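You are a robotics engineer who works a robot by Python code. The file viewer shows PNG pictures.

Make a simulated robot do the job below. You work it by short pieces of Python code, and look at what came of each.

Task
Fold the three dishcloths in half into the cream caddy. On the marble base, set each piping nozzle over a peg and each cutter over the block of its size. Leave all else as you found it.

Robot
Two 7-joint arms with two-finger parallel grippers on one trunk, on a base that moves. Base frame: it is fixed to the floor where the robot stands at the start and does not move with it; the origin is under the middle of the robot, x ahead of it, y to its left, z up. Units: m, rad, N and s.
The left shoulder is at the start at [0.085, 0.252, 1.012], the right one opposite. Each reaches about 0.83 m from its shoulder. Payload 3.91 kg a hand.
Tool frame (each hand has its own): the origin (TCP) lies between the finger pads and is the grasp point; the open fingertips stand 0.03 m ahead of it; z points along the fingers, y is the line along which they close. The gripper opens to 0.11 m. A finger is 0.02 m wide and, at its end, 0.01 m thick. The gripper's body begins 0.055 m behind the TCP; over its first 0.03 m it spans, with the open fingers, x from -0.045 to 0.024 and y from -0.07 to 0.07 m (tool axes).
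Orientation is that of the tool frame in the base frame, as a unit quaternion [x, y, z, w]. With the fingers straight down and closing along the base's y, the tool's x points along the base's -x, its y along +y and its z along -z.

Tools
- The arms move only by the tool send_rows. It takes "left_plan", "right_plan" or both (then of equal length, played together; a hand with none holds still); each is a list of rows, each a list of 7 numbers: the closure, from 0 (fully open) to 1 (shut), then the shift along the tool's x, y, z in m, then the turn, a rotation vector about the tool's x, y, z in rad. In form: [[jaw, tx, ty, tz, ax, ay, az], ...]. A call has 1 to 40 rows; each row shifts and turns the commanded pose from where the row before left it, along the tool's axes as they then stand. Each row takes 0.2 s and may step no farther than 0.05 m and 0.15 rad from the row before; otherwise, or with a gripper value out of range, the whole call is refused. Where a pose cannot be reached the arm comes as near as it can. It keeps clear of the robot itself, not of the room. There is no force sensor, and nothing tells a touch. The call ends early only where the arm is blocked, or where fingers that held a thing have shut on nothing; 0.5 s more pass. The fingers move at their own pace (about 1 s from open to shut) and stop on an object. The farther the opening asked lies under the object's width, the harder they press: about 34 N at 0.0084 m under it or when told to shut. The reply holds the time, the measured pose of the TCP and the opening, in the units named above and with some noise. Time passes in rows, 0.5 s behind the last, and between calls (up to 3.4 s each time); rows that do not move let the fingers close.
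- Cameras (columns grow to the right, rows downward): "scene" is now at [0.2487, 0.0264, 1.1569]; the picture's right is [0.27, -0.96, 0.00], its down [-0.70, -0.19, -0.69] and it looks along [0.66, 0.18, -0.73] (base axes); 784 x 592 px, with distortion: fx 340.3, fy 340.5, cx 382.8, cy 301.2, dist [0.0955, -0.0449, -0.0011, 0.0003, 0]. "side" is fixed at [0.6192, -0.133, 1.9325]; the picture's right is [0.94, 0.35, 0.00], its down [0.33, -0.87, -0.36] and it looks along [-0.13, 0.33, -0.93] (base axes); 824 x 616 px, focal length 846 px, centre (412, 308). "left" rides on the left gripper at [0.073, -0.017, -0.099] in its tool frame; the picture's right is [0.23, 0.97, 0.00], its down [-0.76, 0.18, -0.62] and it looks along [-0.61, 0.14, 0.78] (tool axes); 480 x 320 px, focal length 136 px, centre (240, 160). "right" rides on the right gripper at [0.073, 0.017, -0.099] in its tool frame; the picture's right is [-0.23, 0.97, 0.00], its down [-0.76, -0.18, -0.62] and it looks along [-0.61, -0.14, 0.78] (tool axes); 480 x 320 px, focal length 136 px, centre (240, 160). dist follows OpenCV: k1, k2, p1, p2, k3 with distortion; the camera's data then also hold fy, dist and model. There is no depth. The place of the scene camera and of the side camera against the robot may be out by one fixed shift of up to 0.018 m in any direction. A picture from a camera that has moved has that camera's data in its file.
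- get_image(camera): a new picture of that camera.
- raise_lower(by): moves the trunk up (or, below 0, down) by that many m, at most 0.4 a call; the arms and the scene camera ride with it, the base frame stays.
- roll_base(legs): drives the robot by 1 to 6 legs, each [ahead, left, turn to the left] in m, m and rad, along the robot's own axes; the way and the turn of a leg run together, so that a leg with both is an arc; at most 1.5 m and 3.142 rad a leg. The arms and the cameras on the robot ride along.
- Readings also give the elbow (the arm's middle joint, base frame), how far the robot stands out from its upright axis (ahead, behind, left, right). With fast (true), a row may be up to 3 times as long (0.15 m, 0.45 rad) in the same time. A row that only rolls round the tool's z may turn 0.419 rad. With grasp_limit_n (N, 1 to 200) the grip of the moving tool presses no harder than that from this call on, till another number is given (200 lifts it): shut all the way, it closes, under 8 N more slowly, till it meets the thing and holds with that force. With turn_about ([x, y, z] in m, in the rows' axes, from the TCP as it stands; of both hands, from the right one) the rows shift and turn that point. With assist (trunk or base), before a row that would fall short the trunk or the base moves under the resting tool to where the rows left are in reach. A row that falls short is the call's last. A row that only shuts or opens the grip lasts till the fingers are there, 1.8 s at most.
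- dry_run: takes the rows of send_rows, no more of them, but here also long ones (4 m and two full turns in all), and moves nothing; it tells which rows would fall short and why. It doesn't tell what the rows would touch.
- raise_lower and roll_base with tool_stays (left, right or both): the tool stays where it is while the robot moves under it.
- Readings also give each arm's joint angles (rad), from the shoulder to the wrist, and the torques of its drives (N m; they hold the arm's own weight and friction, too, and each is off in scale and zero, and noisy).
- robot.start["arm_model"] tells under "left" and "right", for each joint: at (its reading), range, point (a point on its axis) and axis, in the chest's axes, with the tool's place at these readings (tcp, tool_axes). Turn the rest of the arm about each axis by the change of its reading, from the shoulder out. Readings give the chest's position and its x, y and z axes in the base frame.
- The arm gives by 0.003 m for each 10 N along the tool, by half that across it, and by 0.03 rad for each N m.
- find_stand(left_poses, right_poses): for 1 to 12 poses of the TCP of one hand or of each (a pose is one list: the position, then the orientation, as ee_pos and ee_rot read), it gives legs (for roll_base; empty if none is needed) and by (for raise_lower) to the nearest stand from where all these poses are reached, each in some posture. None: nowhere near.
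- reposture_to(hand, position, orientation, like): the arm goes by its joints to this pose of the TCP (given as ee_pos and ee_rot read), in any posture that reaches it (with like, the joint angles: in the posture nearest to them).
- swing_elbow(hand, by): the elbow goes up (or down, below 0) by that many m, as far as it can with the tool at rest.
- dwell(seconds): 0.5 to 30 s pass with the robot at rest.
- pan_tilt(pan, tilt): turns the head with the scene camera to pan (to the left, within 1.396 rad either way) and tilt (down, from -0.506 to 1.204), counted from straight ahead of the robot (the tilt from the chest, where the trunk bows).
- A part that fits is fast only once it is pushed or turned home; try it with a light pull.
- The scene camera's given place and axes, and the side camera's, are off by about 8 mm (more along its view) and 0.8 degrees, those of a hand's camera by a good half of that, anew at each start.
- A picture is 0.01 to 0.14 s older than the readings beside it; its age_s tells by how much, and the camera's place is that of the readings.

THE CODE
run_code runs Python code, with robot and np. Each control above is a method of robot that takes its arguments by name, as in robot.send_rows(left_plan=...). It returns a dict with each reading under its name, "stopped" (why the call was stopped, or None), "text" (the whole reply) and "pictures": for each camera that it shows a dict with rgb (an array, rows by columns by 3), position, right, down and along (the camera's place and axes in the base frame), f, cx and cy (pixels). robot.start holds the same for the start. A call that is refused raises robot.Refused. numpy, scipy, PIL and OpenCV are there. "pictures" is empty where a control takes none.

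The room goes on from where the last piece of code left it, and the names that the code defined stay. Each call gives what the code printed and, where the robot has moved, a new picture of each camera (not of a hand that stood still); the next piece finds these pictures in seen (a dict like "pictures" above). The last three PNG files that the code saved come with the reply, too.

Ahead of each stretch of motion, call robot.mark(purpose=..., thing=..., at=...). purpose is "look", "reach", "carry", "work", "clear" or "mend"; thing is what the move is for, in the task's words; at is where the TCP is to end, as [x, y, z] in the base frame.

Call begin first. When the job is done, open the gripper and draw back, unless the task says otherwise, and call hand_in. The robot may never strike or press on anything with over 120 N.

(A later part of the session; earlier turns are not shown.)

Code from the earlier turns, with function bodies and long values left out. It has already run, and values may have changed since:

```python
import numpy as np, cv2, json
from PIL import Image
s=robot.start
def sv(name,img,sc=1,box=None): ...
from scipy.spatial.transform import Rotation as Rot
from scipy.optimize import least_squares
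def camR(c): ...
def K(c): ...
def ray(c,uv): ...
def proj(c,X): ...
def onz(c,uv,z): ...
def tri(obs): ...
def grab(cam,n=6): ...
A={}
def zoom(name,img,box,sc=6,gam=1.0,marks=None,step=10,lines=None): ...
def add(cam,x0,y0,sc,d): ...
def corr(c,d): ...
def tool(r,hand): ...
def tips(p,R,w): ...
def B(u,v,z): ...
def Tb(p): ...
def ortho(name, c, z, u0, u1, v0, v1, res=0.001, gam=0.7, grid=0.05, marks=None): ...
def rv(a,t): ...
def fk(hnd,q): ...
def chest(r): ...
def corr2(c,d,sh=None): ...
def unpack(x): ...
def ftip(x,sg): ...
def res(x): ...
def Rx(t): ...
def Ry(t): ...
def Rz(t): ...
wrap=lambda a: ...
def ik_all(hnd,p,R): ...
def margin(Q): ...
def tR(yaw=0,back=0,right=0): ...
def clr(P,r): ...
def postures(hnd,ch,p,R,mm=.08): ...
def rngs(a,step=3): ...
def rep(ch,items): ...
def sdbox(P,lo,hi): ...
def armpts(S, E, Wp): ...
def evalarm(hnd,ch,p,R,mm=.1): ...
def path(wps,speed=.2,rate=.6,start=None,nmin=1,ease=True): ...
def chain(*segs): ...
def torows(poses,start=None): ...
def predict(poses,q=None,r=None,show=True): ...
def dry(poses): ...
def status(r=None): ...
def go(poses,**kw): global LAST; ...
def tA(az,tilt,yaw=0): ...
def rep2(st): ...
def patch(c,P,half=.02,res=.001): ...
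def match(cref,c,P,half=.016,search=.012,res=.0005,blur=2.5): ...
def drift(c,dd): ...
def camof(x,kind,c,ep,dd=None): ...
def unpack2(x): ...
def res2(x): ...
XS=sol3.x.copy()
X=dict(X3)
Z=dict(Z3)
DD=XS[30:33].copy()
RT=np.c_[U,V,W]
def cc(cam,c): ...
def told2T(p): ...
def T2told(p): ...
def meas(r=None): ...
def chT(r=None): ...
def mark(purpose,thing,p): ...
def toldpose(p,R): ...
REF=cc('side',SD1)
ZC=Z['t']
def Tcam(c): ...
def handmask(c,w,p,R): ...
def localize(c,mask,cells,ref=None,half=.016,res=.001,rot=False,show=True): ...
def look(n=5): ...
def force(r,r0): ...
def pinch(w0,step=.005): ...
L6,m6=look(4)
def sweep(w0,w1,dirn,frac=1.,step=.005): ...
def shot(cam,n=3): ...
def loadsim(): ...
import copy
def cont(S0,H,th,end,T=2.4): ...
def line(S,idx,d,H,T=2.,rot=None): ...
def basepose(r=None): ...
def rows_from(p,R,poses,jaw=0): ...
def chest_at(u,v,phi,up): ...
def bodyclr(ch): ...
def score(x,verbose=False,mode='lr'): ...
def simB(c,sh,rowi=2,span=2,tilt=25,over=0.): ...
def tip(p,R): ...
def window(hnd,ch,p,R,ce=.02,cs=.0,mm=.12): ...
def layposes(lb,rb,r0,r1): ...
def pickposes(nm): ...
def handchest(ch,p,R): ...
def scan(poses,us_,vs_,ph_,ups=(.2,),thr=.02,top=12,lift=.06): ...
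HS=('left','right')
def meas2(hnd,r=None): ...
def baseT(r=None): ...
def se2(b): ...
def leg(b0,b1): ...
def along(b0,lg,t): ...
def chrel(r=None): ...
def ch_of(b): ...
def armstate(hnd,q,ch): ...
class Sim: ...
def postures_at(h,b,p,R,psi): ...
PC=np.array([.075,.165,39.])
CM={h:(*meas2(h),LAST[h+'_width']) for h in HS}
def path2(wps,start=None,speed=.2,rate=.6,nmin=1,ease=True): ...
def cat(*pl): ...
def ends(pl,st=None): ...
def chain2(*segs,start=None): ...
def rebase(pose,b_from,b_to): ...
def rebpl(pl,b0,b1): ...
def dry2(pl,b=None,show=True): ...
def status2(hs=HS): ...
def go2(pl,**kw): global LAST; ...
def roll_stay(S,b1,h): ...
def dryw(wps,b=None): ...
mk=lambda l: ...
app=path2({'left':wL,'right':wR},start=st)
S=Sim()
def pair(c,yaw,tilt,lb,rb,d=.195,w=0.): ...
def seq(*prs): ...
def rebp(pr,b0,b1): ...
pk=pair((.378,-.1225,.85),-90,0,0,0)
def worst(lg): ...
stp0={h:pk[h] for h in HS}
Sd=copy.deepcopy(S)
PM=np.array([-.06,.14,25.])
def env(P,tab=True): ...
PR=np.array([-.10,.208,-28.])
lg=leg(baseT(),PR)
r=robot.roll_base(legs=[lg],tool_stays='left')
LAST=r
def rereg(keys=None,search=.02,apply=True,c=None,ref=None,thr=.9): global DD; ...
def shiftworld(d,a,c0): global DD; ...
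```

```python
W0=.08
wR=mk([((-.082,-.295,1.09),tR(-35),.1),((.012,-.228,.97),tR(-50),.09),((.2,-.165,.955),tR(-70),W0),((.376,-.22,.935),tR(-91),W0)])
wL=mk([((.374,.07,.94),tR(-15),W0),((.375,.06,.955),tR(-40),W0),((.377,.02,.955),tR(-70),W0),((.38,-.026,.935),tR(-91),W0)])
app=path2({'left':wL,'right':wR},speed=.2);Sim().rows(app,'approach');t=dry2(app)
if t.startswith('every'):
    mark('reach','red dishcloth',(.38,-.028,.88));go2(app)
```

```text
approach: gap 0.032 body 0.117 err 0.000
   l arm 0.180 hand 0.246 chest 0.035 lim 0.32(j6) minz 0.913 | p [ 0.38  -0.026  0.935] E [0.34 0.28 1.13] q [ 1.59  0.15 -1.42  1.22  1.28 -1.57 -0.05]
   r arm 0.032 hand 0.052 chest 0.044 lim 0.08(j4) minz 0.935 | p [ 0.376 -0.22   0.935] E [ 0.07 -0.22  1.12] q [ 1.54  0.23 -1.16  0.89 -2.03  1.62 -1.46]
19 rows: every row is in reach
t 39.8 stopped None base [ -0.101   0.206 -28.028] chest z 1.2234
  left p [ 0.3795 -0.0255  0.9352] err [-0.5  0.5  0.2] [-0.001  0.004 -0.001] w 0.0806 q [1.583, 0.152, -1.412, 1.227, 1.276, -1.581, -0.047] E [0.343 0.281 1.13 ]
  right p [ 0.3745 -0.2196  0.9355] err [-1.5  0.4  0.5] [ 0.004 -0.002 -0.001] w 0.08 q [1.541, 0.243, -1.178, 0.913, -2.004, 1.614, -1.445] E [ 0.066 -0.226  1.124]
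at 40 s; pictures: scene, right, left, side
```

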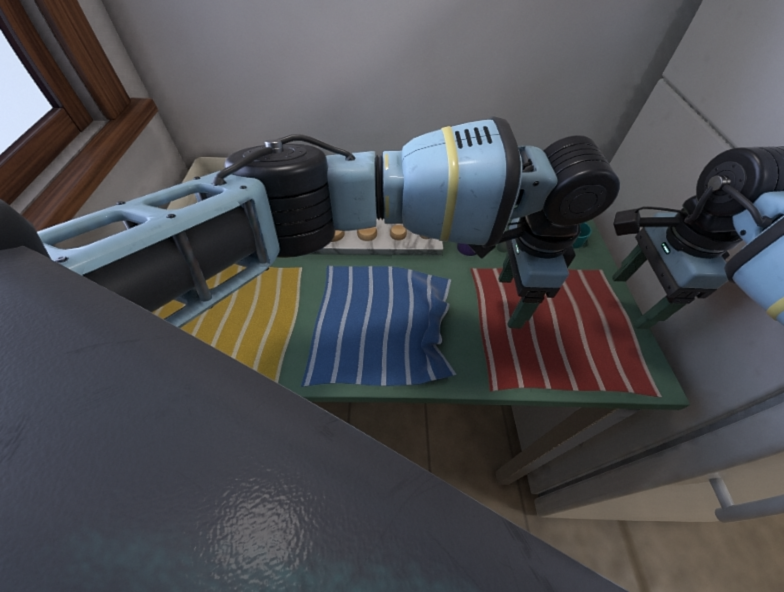

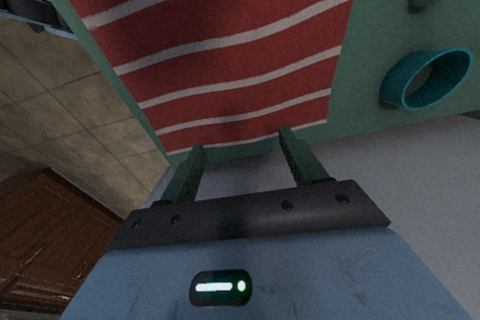

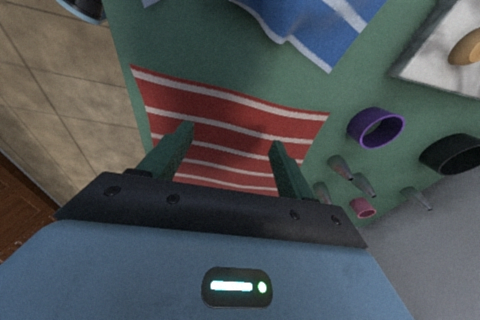

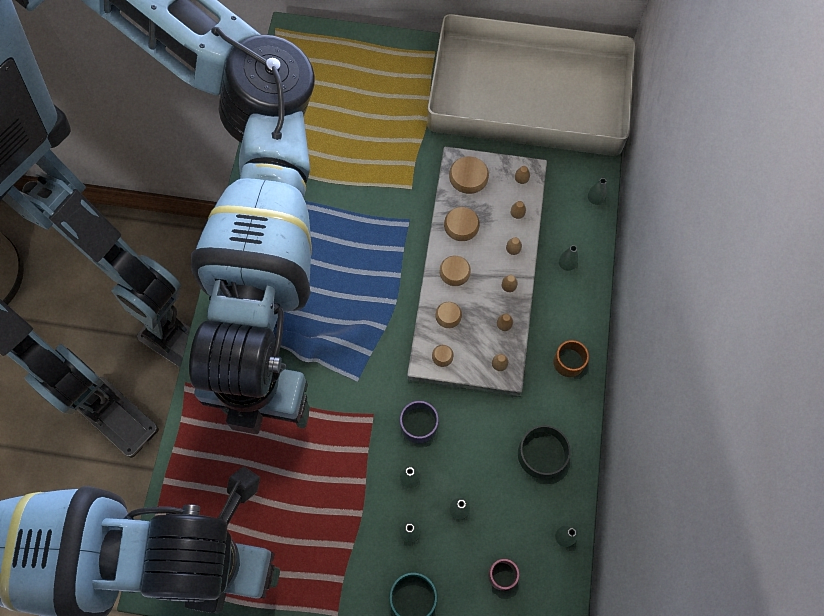

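```python
RR1,_=grab('right',6);LL1,_=grab('left',6);RAT=LAST
Image.fromarray(np.vstack([zoom(None,A['right']['rgb'],(160,110,330,175),8,.6),zoom(None,RR1['rgb'],(160,110,330,175),8,.6)])).save('a.png')
Image.fromarray(np.vstack([zoom(None,LL1['rgb'],(150,105,320,170),8,.6),zoom(None,L6['rgb'],(150,105,320,170),8,.6)])).save('b.png')
```

```text
at 40 s; pictures: a.png, b.png
```

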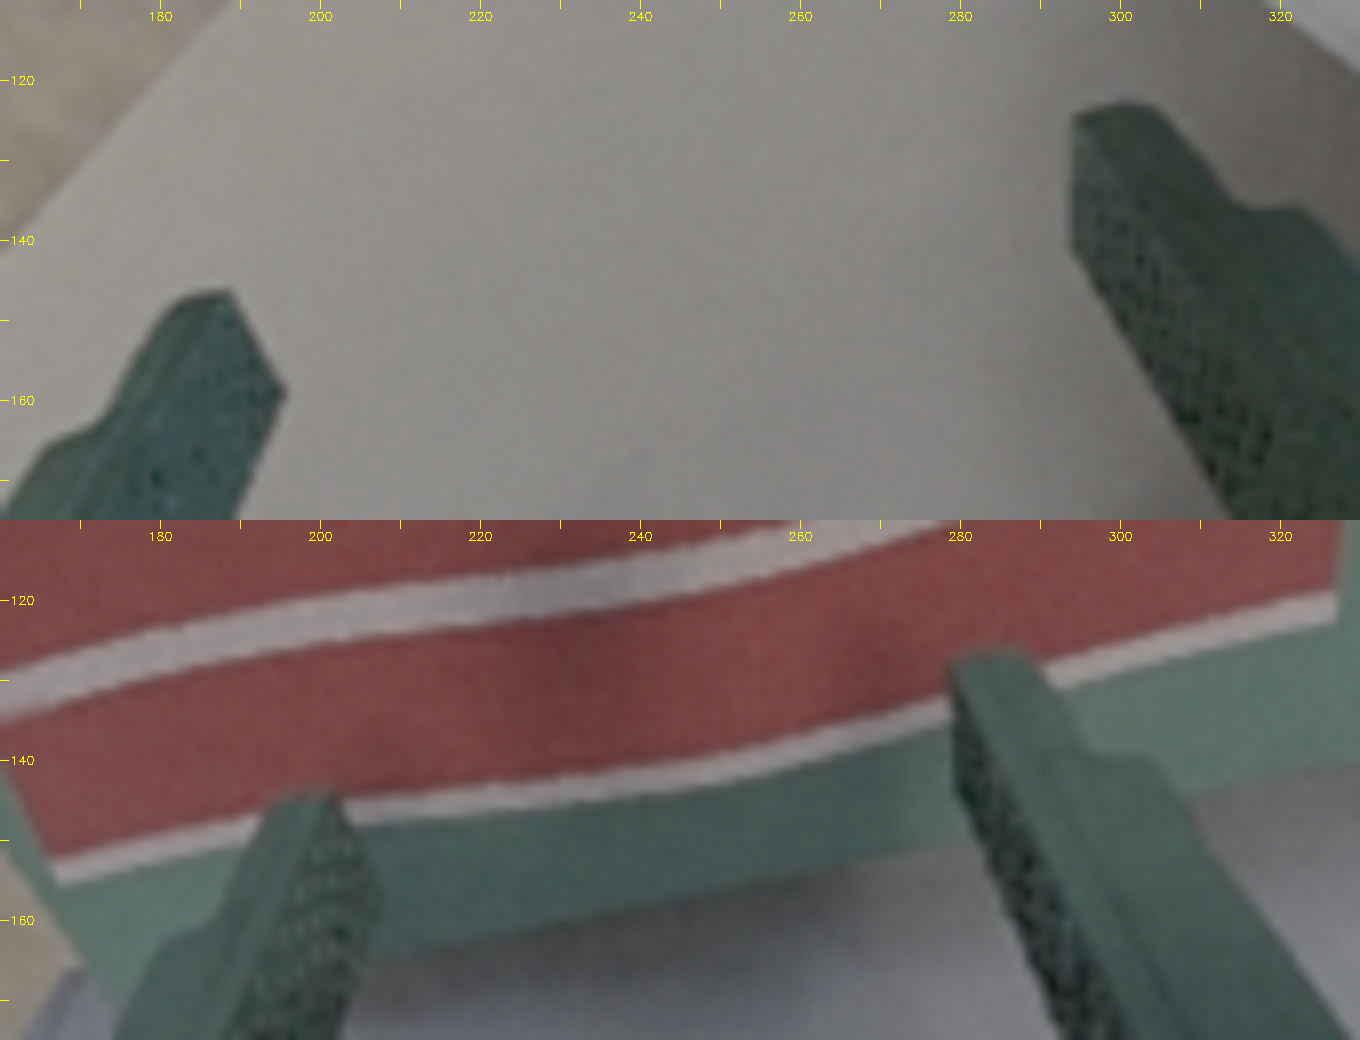

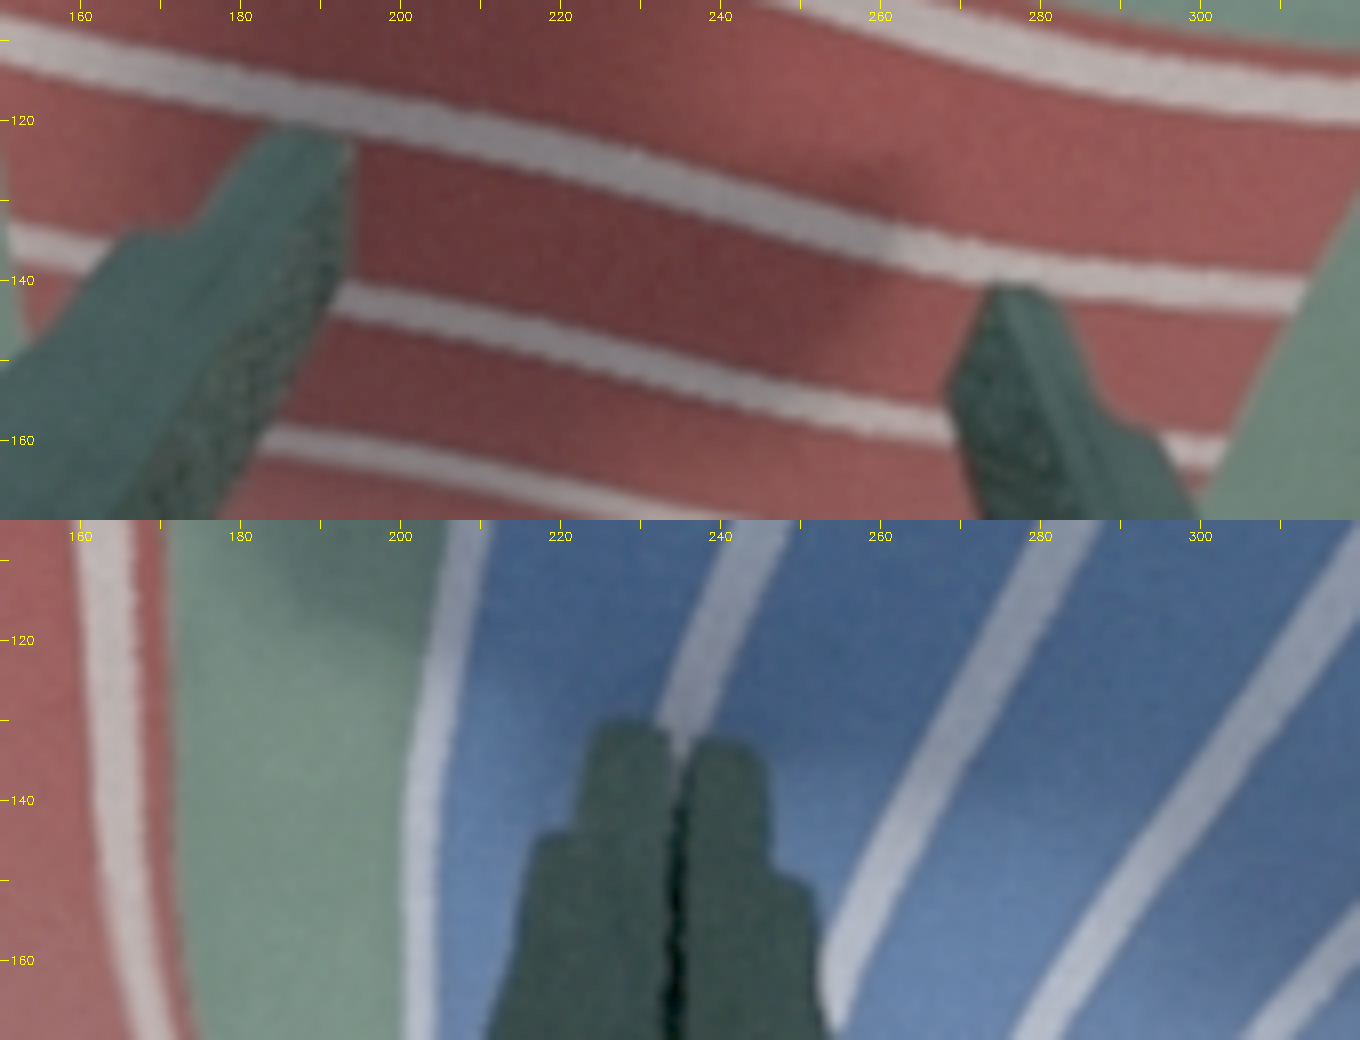

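```python
def ft(r,h,sg,w=None):
    p,R=tool(r,h);w=r[h+'_width'] if w is None else w;return p+R@np.array([sg[0]*(.01+XS[27]),sg[1]*(w/2+XS[28]),.03+XS[29]])
zr=lambda a,b:np.array([160+a/8,110+(b%520)/8]);zl=lambda a,b:np.array([150+a/8,105+(b%520)/8])
FR=[(A['right'],s,(1,-1),zr(231,287)),(A['right'],s,(-1,-1),zr(288,394)),(A['right'],s,(1,1),zr(1072,116)),(A['right'],s,(-1,1),zr(1070,250)),
(RR1,RAT,(1,-1),zr(334,790)),(RR1,RAT,(-1,-1),zr(385,900)),(RR1,RAT,(1,1),zr(949,660)),(RR1,RAT,(-1,1),zr(954,791))]
f=lambda x:np.concatenate([(proj(corr(c,x),ft(r,'right',sg))-uv)/.4 for c,r,sg,uv in FR]+[x/np.r_[.003,.003,.004,.005,.005,.005]])
so=least_squares(f,np.zeros(6));XR=so.x;print(XR.round(4),(so.fun[:16]*.4).round(1))
for sg,uv in [((1,-1),zl(351,140)),((-1,-1),zl(350,270)),((1,1),zl(988,283)),((-1,1),zl(944,395))]: print((proj(corr(LL1,XS[12:18]),ft(RAT,'left',sg))-uv).round(1),end=' ')
def cc(cam,c):
    if cam=='side': return camof(XS,'side',c,0)
    if cam=='right': return drift(corr(c,XR),DD)
    return drift(camof(XS,cam,c,0),DD)
def handmask2(h,c,w,p,R):
    m=np.zeros((320,480),np.uint8)
    poly=[(0,262),(50,215),(88,165),(335,197),(372,245),(420,320),(0,320)] if h=='left' else [(60,320),(103,245),(130,203),(358,174),(392,222),(480,300),(480,320)]
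    cv2.fillPoly(m,[np.array(poly,np.int32)],1)
    for sy in(-1,1):
        pts=np.array([[x,sy*(w/2+t),z] for x in(-.013,.013) for t,z in((-.001,.033),(.014,.033),(-.001,-.05),(.022,-.05),(.02,.01))])
        cv2.fillConvexPoly(m,cv2.convexHull(proj(c,(p+pts@R.T)@RT.T).astype(np.int32)),1)
    return cv2.dilate(m,np.ones((5,5),np.uint8))>0
def look2(h,n=5):
    c=shot(h,n);p,R=meas2(h);return c,handmask2(h,c,LAST[h+'_width'],p,R)
def where(h,cells,ref=None,half=.014,cm=None):
    """true tip centre minus told, and true tilt, from the hand's own picture"""
    c,m=cm or look2(h);d,c2=localize(c,m,cells,ref=ref,half=half,rot=True,show=True);p,R=meas2(h);t=RT@(p+.03*R[:,2])
    Rr=camR(c2).T@camR(c);t2=c2['position']+Rr@(t-c['position']);o=Tb(t2-t);rv_=Tb(Rot.from_matrix(Rr).as_rotvec())
    print('  ',h,'tip true-told mm',(o*1e3).round(1),'turn',rv_.round(4));return o,rv_,c2
print()
cells=[(u,v,ZC) for u in np.arange(.25,.52,.015) for v in np.arange(-.24,.01,.015)]
oL=where('left',cells+[(.539,.054,Z['m']),(.539,.09,Z['m'])]);oR=where('right',cells)
```

```text
[-0.0009 -0.0026 -0.0014  0.0014 -0.0014 -0.0022] [-0.4  0.2 -0.2  0.1 -0.3 -0.1 -0.3 -0.4  0.2 -0.1  0.2 -0.3  0.2  0.5
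  0.5 -0. ]
[ 1.  -0.1] [0.7 0.6] [ 2.5 -0.9] [ 1.5 -0.5] 
cells 76 73 ncc 0.953 offset mm [ 1.87 -4.45  5.35 -0.37  0.64 -1.48]
   left tip true-told mm [ 0.  -5.   5.6] turn [-0.0037  0.0064 -0.0148]
cells 123 115 ncc 0.974 offset mm [ 5.25 -2.26  4.42  2.28 -0.79 -0.53]
   right tip true-told mm [5.9 0.8 2.6] turn [ 0.0228 -0.0079 -0.0053]
at 40 s; pictures: none, as the robot has not moved
```

```python
RL_=Ry(-.005)@tR(-90.3);RR_=Ry(.004)@tR(-90.8)
def at(zl_,zr_,w=W0): return {'left':[(np.array([.380,-.023,zl_]),RL_,w)],'right':[(np.array([.370,-.223,zr_]),RR_,w)]}
pl=chain2((at(.884,.887),dict(speed=.1,nmin=3)),(at(.8750,.8780),dict(nmin=3)))
r0=LAST;go2(pl)
for h in HS: print(h,np.round(np.array(LAST[h+'_joint torques'])-r0[h+'_joint torques'],2))
```

```text
t 41.8 stopped None base [ -0.101   0.206 -28.028] chest z 1.2233
  left p [ 0.3799 -0.0222  0.8758] err [-0.1  0.8  0.8] [-0.002  0.001  0.001] w 0.0795 q [1.494, 0.136, -1.445, 1.164, 1.203, -1.491, -0.065] E [0.333 0.281 1.101]
  right p [ 0.3692 -0.223   0.878 ] err [-0.8 -0.   0. ] [ 0.001  0.002 -0.003] w 0.08 q [1.473, 0.223, -1.21, 0.834, -2.026, 1.51, -1.489] E [ 0.063 -0.217  1.101]
left [-0.21 -0.67 -0.84  0.33  0.    0.02  0.01]
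right [ 0.34 -0.43 -0.28  0.26  0.1   0.18 -0.01]
at 42 s; pictures: scene, right, left, side
```

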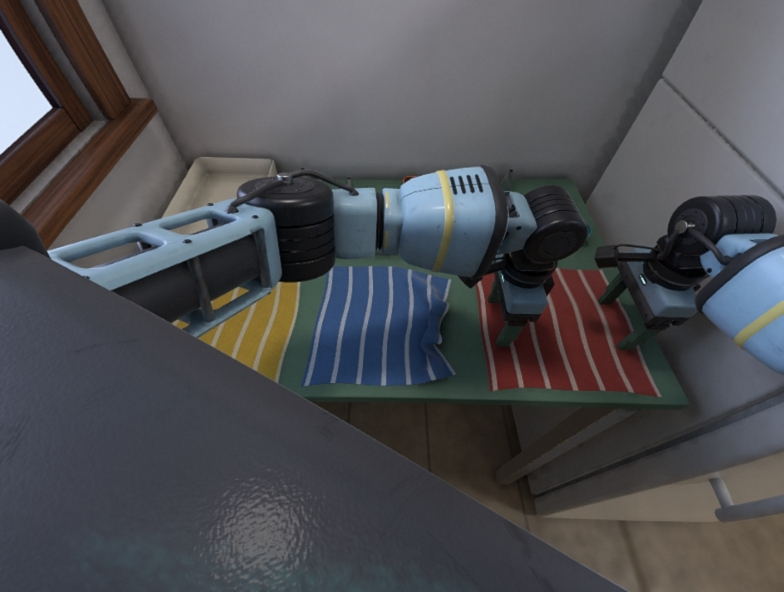

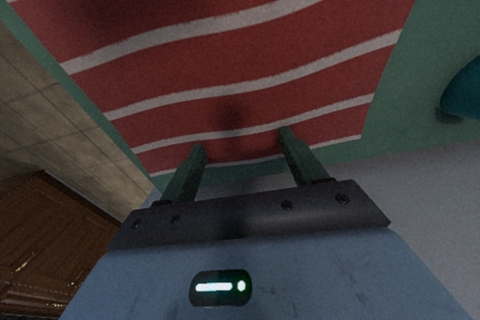

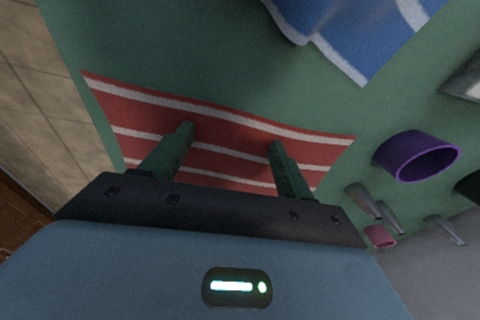

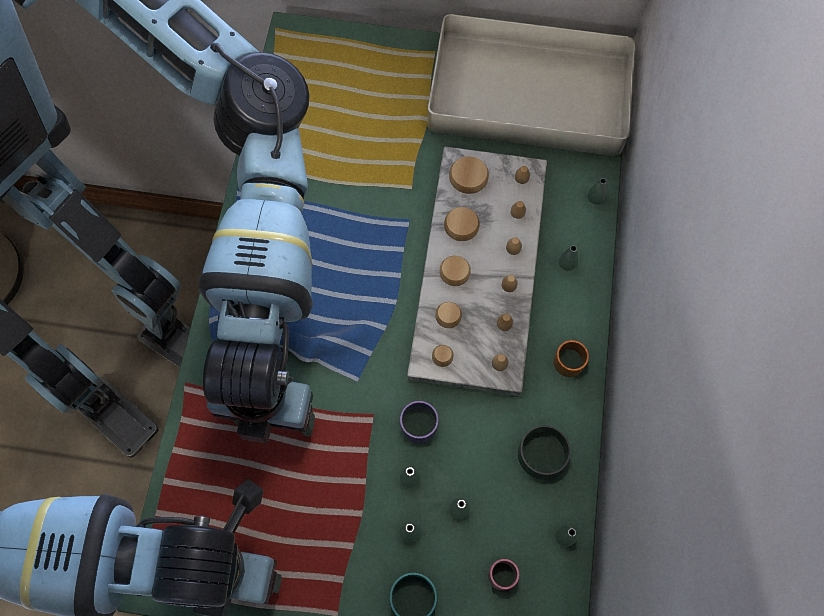

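```python
cells=[(u,v,ZC) for u in np.arange(.25,.52,.012) for v in np.arange(-.24,.01,.012)]
oL=where('left',cells,half=.012);oR=where('right',cells,half=.012)
r0=LAST;go2(path2(at(.8738,.8755),nmin=2))
for h in HS: print(h,np.round(np.array(LAST[h+'_joint torques'])-r0[h+'_joint torques'],2))
```

```text
cells 47 45 ncc 0.953 offset mm [ 2.18 -4.17  4.23 -1.68  1.09 -1.5 ]
   left tip true-told mm [-0.3 -6.5  5.3] turn [-0.0168  0.0109 -0.015 ]
cells 121 117 ncc 0.969 offset mm [ 5.46 -1.99  4.4   1.97 -0.92 -0.61]
   right tip true-told mm [6.2 0.7 2.8] turn [ 0.0197 -0.0092 -0.0061]
t 42.4 stopped None base [ -0.101   0.206 -28.028] chest z 1.2235
  left p [ 0.3799 -0.0222  0.8756] err [-0.1  0.8  1.8] [-0.001 -0.001  0.001] w 0.0795 q [1.494, 0.136, -1.447, 1.162, 1.203, -1.489, -0.066] E [0.333 0.281 1.101]
  right p [ 0.3691 -0.2228  0.8775] err [-0.9  0.2  2. ] [ 0.001  0.002 -0.003] w 0.0798 q [1.471, 0.222, -1.211, 0.829, -2.026, 1.508, -1.491] E [ 0.064 -0.217  1.102]
left [-2.31 -0.62 -0.61 -0.87  0.02  0.07 -0.12]
right [-1.03 -0.42 -0.65 -0.9   0.08 -0.04 -0.09]
at 42 s; pictures: scene, side
```

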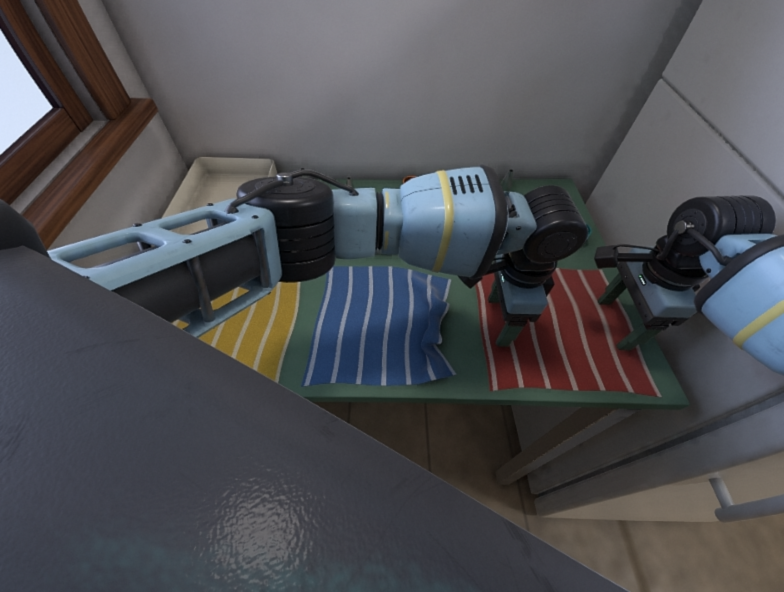

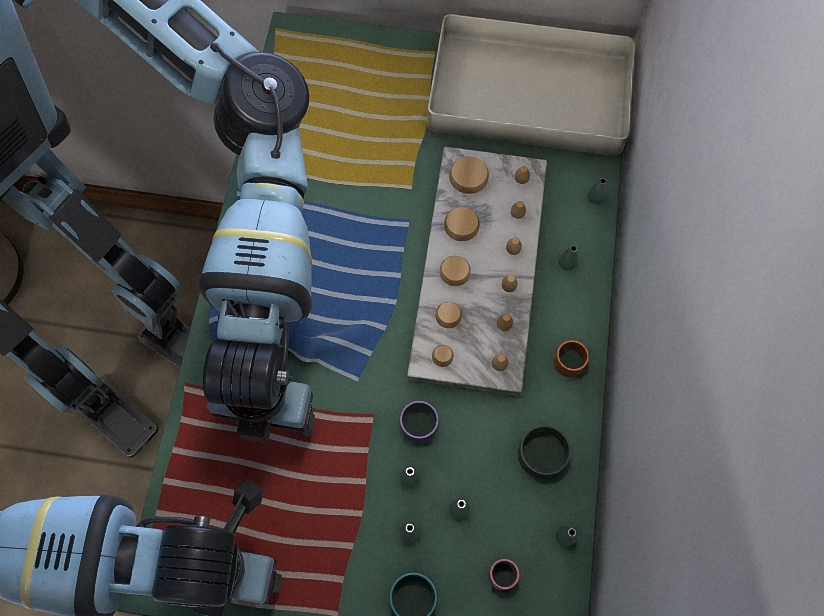

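```python
def close2(w0,w1,d,step=.005,hs=HS):
    n=int(np.ceil((w0-w1)/step));out={}
    for h in hs:
        p,R,_=CM[h];out[h]=[(p+np.array(d[h])*k/n,R,w0+(w1-w0)*k/n) for k in range(1,n+1)]
    return out
mark('work','red dishcloth',(.38,-.025,.877))
go2(close2(W0,0,{'left':(0,.003,0),'right':(0,-.002,0)}))
cl,_=look2('left',3);cr_,_=look2('right',3)
Image.fromarray(np.vstack([zoom(None,cl['rgb'],(60,40,420,200),4,.6),zoom(None,cr_['rgb'],(60,40,420,200),4,.6)])).save('a.png')
```

```text
t 49.0 stopped None base [ -0.101   0.206 -27.913] chest z 1.2238
  left p [ 0.3793 -0.0207  0.8756] err [-0.7 -0.7  1.8] [-0.007 -0.006 -0.002] w 0.003 q [1.503, 0.147, -1.47, 1.182, 1.215, -1.471, -0.056] E [0.334 0.283 1.104]
  right p [ 0.3688 -0.2242  0.8771] err [-1.2  0.8  1.6] [0.001 0.004 0.004] w 0.0083 q [1.473, 0.22, -1.215, 0.822, -2.025, 1.508, -1.501] E [ 0.064 -0.216  1.102]
at 49 s; pictures: scene, right, left, side, a.png
```

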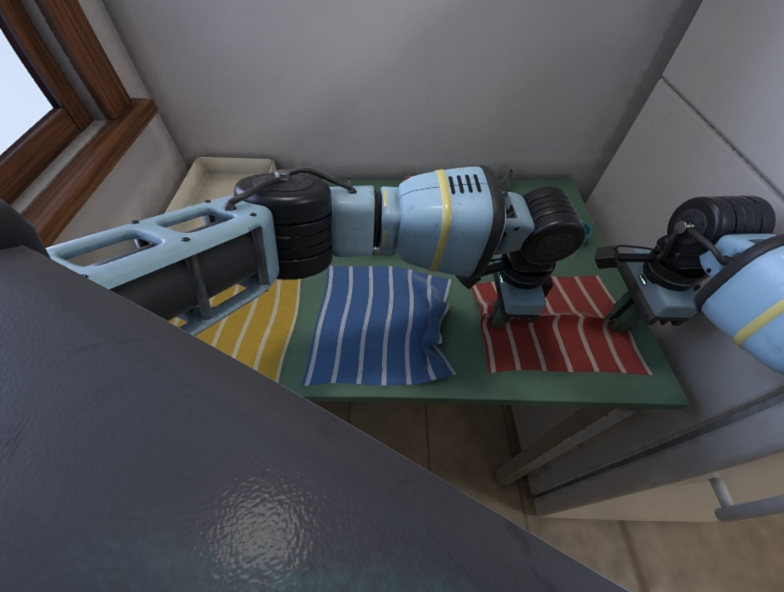

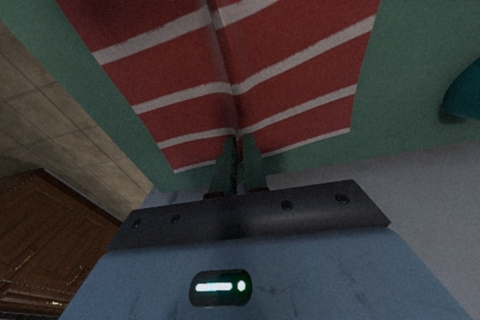

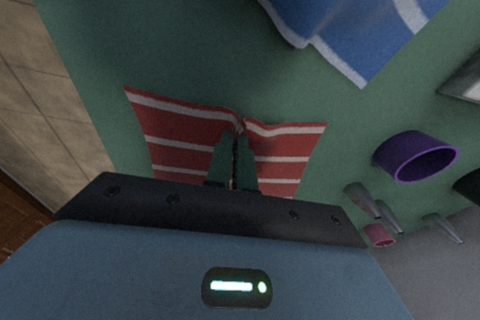

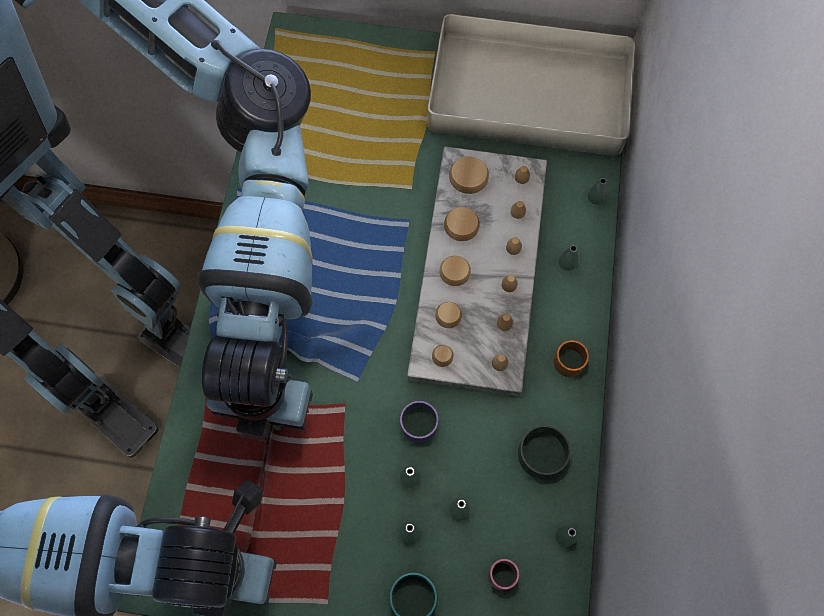

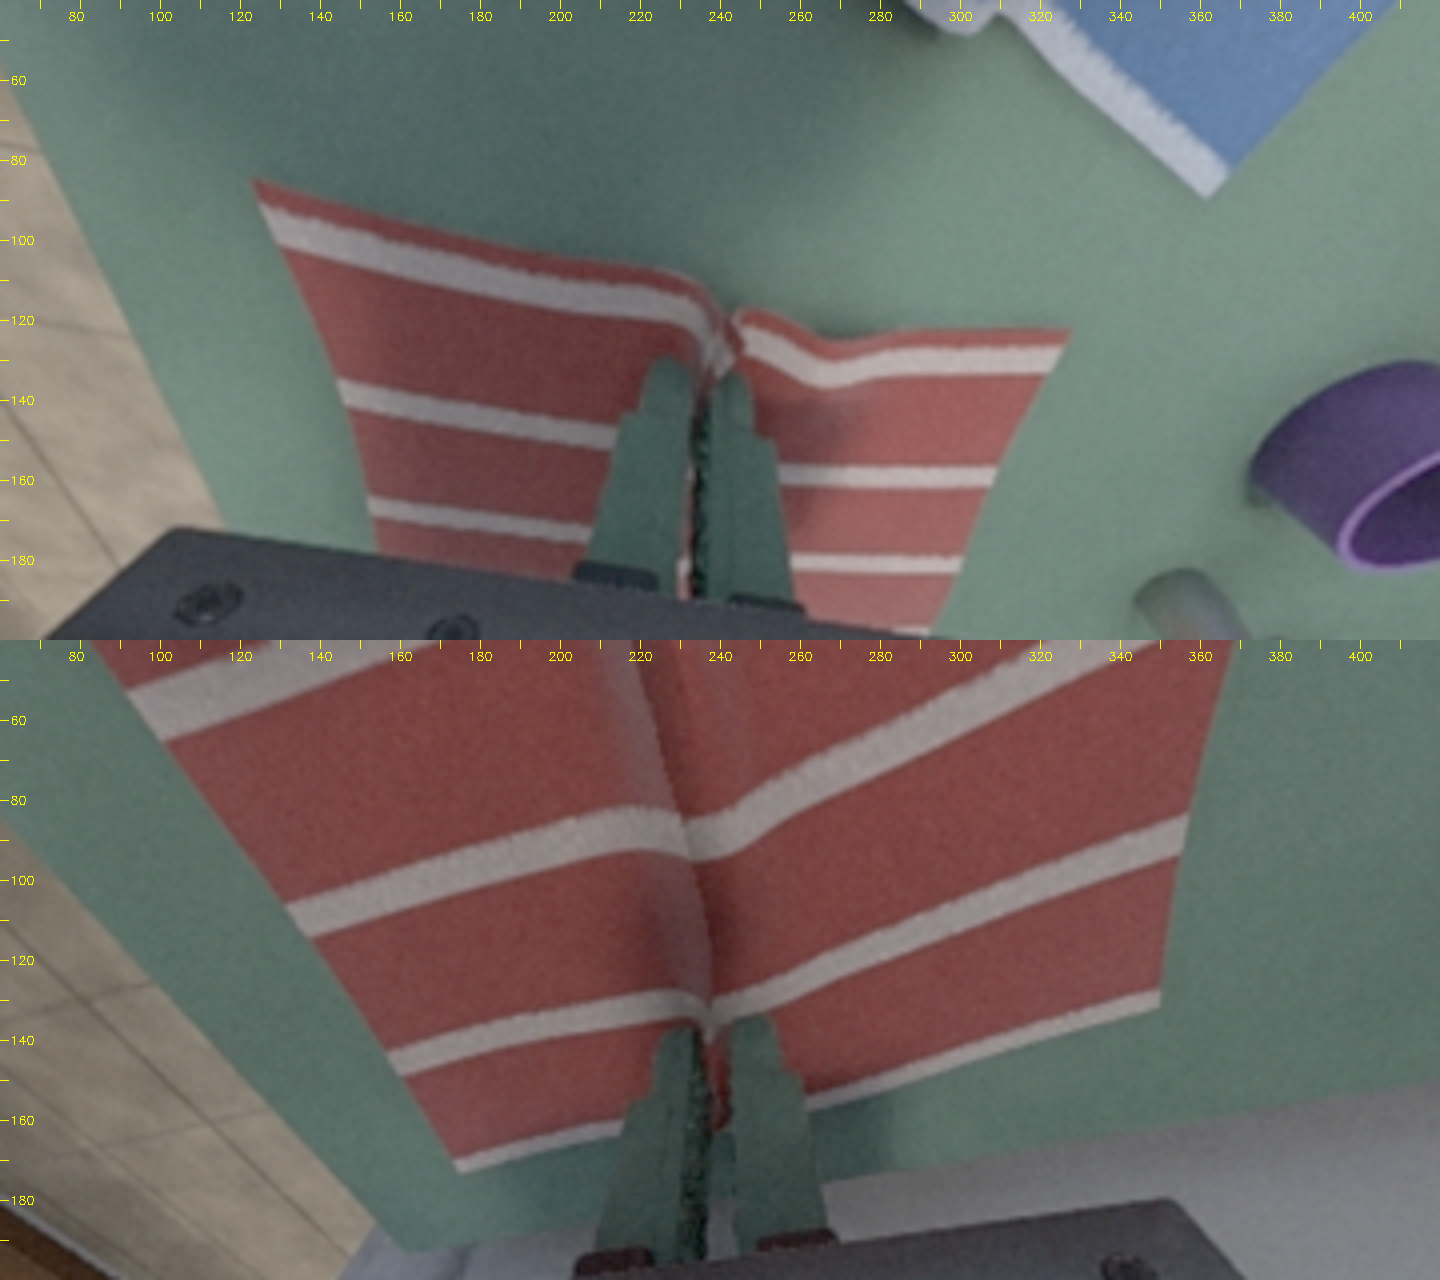

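```python
Image.fromarray(np.hstack([ortho(None,shot('side'),ZC,.22,.54,-.28,.04,.0005,grid=.02),ortho(None,shot('scene'),ZC,.22,.54,-.28,.04,.0005,grid=.02)])).save('a.png')
def rigid(st,c0,c1,yaw=0,tilt=0,lb=0,rb=0,axis=None):
    """move the pair of held poses: tip centre c0->c1, turn by yaw, lean about the line, lean each hand back along the line"""
    tp={h:st[h][0]+.03*st[h][1][:,2] for h in HS};a=tp['right']-tp['left'];a[2]=0;a/=np.linalg.norm(a);b=np.cross([0,0,1],a);out={}
    for h,bk in(('left',lb),('right',rb)):
        Y=Rz(np.radians(yaw));R=Y@rv(a,np.radians(tilt))@rv(b,np.radians(-bk))@st[h][1];out[h]=(tip(np.array(c1)+Y@(tp[h]-c0),R),R,st[h][2])
    return out
G0={h:(CM[h][0]+[0,0,.002],CM[h][1],0.) for h in HS};c0=np.mean([G0[h][0]+.03*G0[h][1][:,2] for h in HS],0);print(c0)
lift=path2(seq(rigid(G0,c0,c0+[0,0,.03]),rigid(G0,c0,c0+[0,.012,.11]),rigid(G0,c0,c0+[0,.04,.185],0,8,3,3)),speed=.11)
S=Sim().rows(lift,'lift');dry2(lift);S.roll(PM,'to mid')
```

```text
[ 0.375015   -0.1225      0.84665031]
lift: gap 0.047 body 0.116 err 0.000
   l arm 0.169 hand 0.252 chest 0.035 lim 0.27(j6) minz 0.886 | p [0.376 0.022 1.06 ] E [0.37 0.34 1.19] q [ 1.75  0.34 -1.33  1.61  1.32 -1.74  0.13]
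   r arm 0.033 hand 0.047 chest 0.044 lim 0.24(j6) minz 0.887 | p [ 0.366 -0.183  1.062] E [ 0.05 -0.25  1.17] q [ 1.66  0.33 -1.12  1.28 -1.98  1.77 -1.2 ]
10 rows: every row is in reach
to mid: gap 0.047 body 0.116 err 0.000
   l arm 0.002 hand 0.161 chest 0.056 lim 0.27(j6) minz 1.060 | p [0.375 0.409 1.06 ] E [0.12 0.59 1.19] q [ 1.75  0.34 -1.33  1.61  1.32 -1.74  0.13]
   r arm 0.034 hand 0.092 chest 0.056 lim 0.24(j6) minz 1.062 | p [0.532 0.277 1.062] E [ 0.4  -0.01  1.17] q [ 1.66  0.33 -1.12  1.28 -1.98  1.77 -1.2 ]
at 49 s; pictures: scene, side, a.png
```

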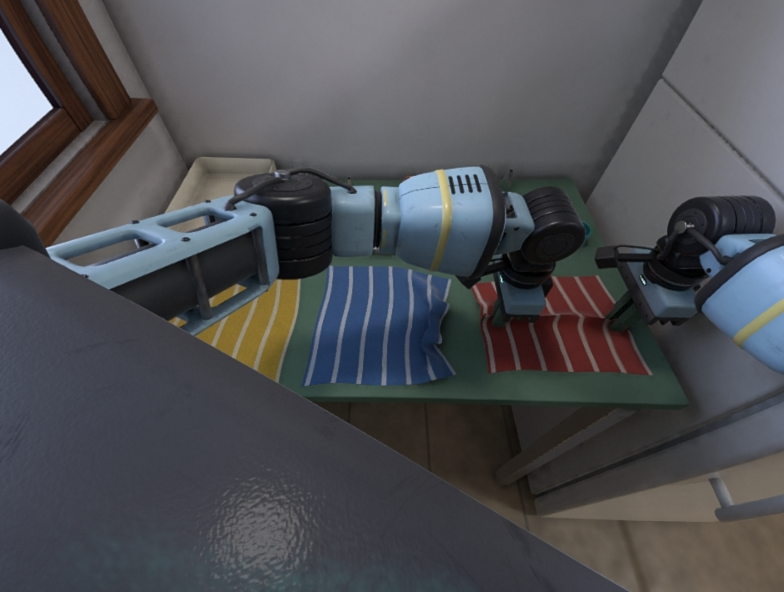

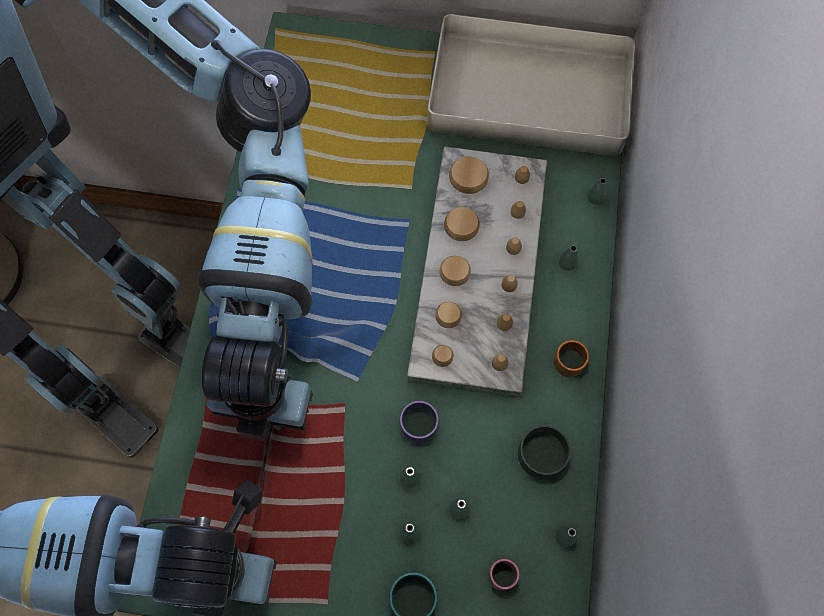

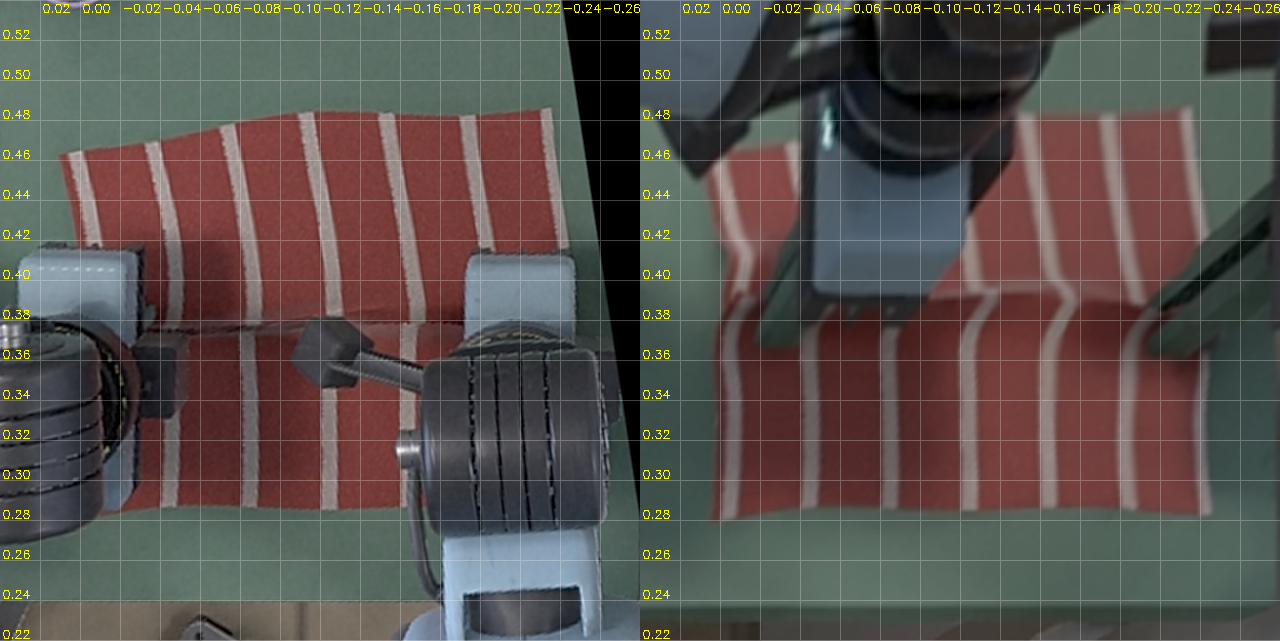

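```python
lift=path2(seq(rigid(G0,c0,c0+[0,0,.03]),rigid(G0,c0,c0+[.005,.004,.11],0,4),rigid(G0,c0,c0+[.025,.012,.18],3,14,3,3)),speed=.11)
S=Sim().rows(lift,'lift');t=dry2(lift);PM=np.array([-.06,.11,22.]);S.roll(PM,'to mid')
if t.startswith('every'):
    mark('carry','red dishcloth',(.55,.49,.90));go2(lift)
    zoom('a.png',shot('scene')['rgb'],(440,130,784,420),4,.6)
```

```text
lift: gap 0.047 body 0.116 err 0.000
   l arm 0.169 hand 0.252 chest 0.035 lim 0.30(j6) minz 0.885 | p [ 0.392 -0.006  1.055] E [0.36 0.31 1.19] q [ 1.77  0.25 -1.39  1.51  1.22 -1.71  0.15]
   r arm 0.026 hand 0.047 chest 0.044 lim 0.35(j6) minz 0.887 | p [ 0.393 -0.212  1.057] E [ 0.05 -0.26  1.17] q [ 1.66  0.34 -1.12  1.19 -2.02  1.63 -1.35]
10 rows: every row is in reach
to mid: gap 0.047 body 0.116 err 0.000
   l arm 0.065 hand 0.220 chest 0.047 lim 0.30(j6) minz 1.055 | p [0.42  0.35  1.055] E [0.16 0.53 1.19] q [ 1.77  0.25 -1.39  1.51  1.22 -1.71  0.15]
   r arm 0.026 hand 0.063 chest 0.057 lim 0.38(j6) minz 1.057 | p [0.578 0.219 1.057] E [ 0.39 -0.07  1.17] q [ 1.66  0.34 -1.12  1.19 -2.02  1.63 -1.35]
t 51.5 stopped None base [ -0.101   0.206 -28.028] chest z 1.2231
  left p [ 0.3923 -0.0066  1.0551] err [-0.1 -0.2  0.3] [-0.002  0.002 -0.002] w 0.003 q [1.77, 0.253, -1.375, 1.513, 1.213, -1.719, 0.162] E [0.365 0.308 1.192]
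  right p [ 0.3924 -0.2093  1.0568] err [-0.7  2.2  0.2] [0.005 0.002 0.001] w 0.0027 q [1.658, 0.335, -1.107, 1.199, -2.018, 1.639, -1.344] E [ 0.054 -0.254  1.164]
at 52 s; pictures: scene, right, left, side, a.png
```

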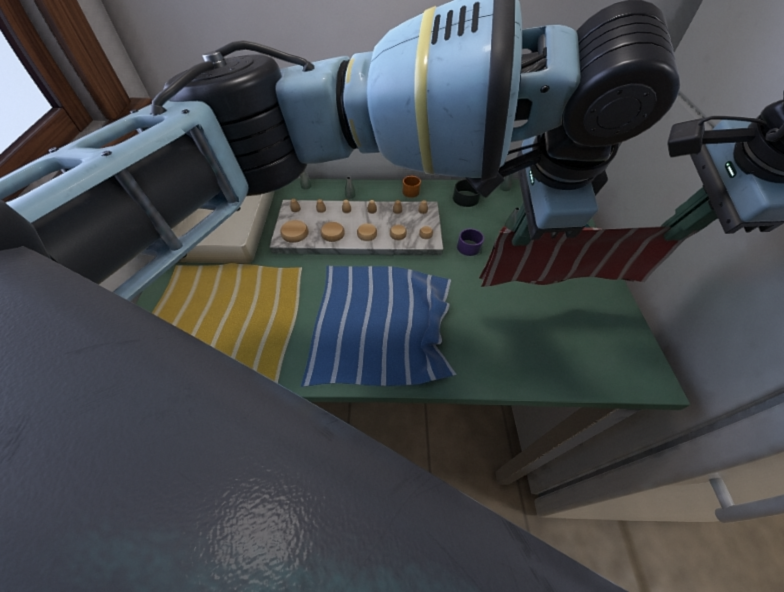

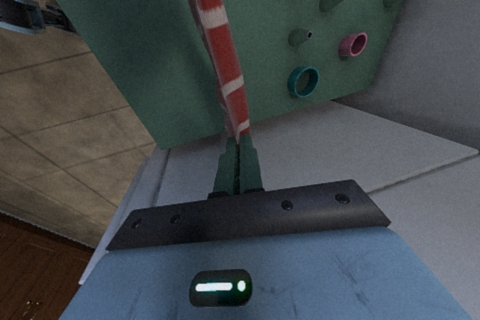

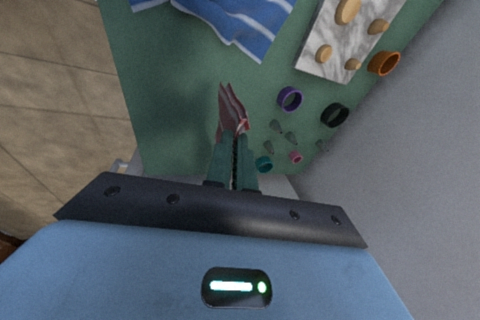

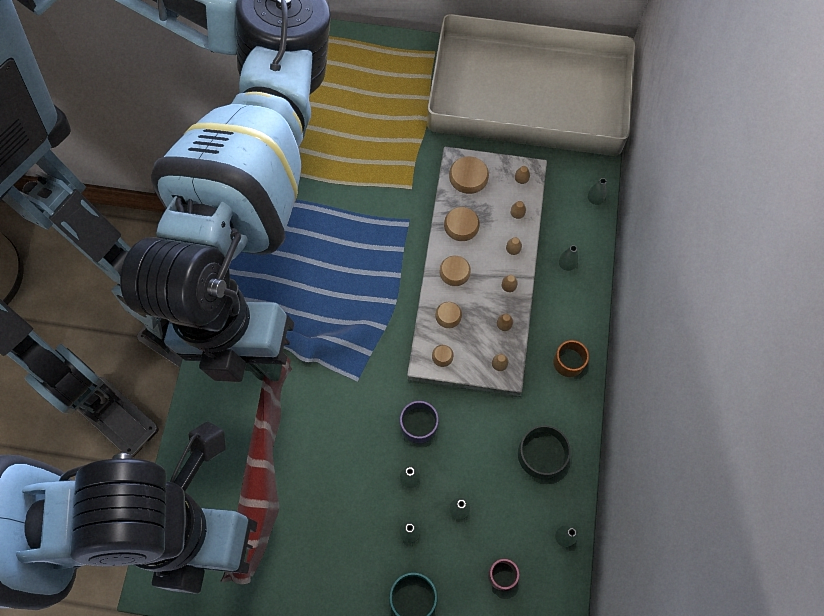

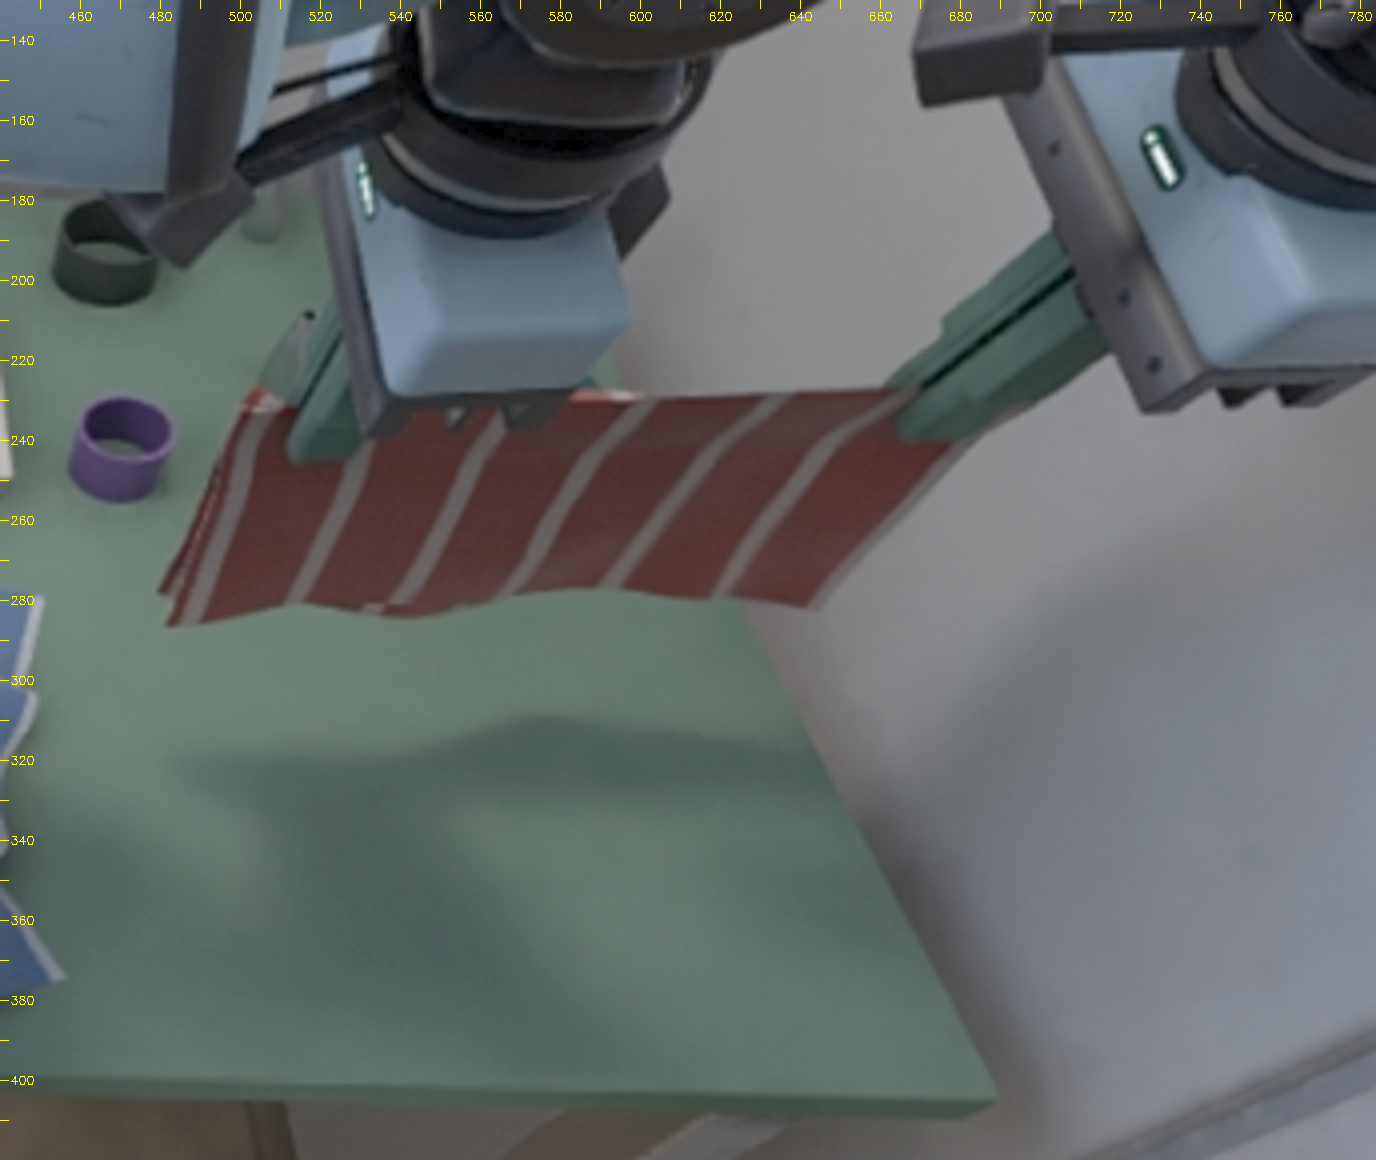

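```python
def tipsT(): return {h:(lambda p,R:p+.03*R[:,2])(*meas2(h)) for h in HS}
def onsheet(c,uv,off=0.):
    tp=tipsT();a=tp['right']-tp['left'];a[2]=0;a/=np.linalg.norm(a);n=np.cross([0,0,1],a);o=Tb(c['position']);d=Tb(ray(c,uv))
    P=o+d*((tp['left']+off*n-o)@n)/(d@n);return np.array([(P-tp['left'])@a,P[2]-tp['left'][2]]).round(3)
cs_=shot('scene');print(tipsT())
print([onsheet(cs_,(440+a/4,130+b/4),.003) for a,b in [(166,627),(160,594),(300,603),(420,619),(600,590),(820,610),(700,395)]])
PM=np.array([-.06,.11,22.]);lg=leg(baseT(),PM);print(lg)
def roll(b1,**kw):
    global LAST
    b0=baseT();r=robot.roll_base(legs=[leg(b0,b1)],**kw);LAST=r;b=baseT()
    for h in HS: CM[h]=rebase(CM[h],b0,b) if kw.get('tool_stays') not in(h,'both') else (*meas2(h),CM[h][2])
    if r['stopped']: print(r['text'])
    status2();return b0,b
b0,b1=roll(PM);G1={h:rebase(G0[h],b0,b1) for h in HS}
```

```text
{'left': array([ 0.39964419, -0.00815925,  1.0260555 ]), 'right': array([ 0.39947363, -0.21071978,  1.0276772 ])}
[array([-0.019, -0.108]), array([-0.026, -0.087]), array([ 0.031, -0.092]), array([ 0.081, -0.102]), array([ 0.141, -0.083]), array([ 0.229, -0.095]), array([0.125, 0.016])]
[0.047328758653232196, -0.09704167862469024, 0.8731456907018053]
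t 55.5 stopped None base [-0.059  0.116 20.273] chest z 1.2233
  left p [0.4298 0.3367 1.0555] err [ 1.6 -5.8  0.7] [-0.001 -0.001 -0.004] w 0.003 q [1.77, 0.253, -1.375, 1.513, 1.211, -1.719, 0.162] E [0.178 0.527 1.192]
  right p [0.5813 0.2014 1.0571] err [-0.7 -5.2  0.5] [ 0.001  0.006 -0.006] w 0.0027 q [1.658, 0.335, -1.107, 1.199, -2.019, 1.639, -1.342] E [ 0.389 -0.081  1.165]
at 56 s; pictures: scene, right, left, side
```

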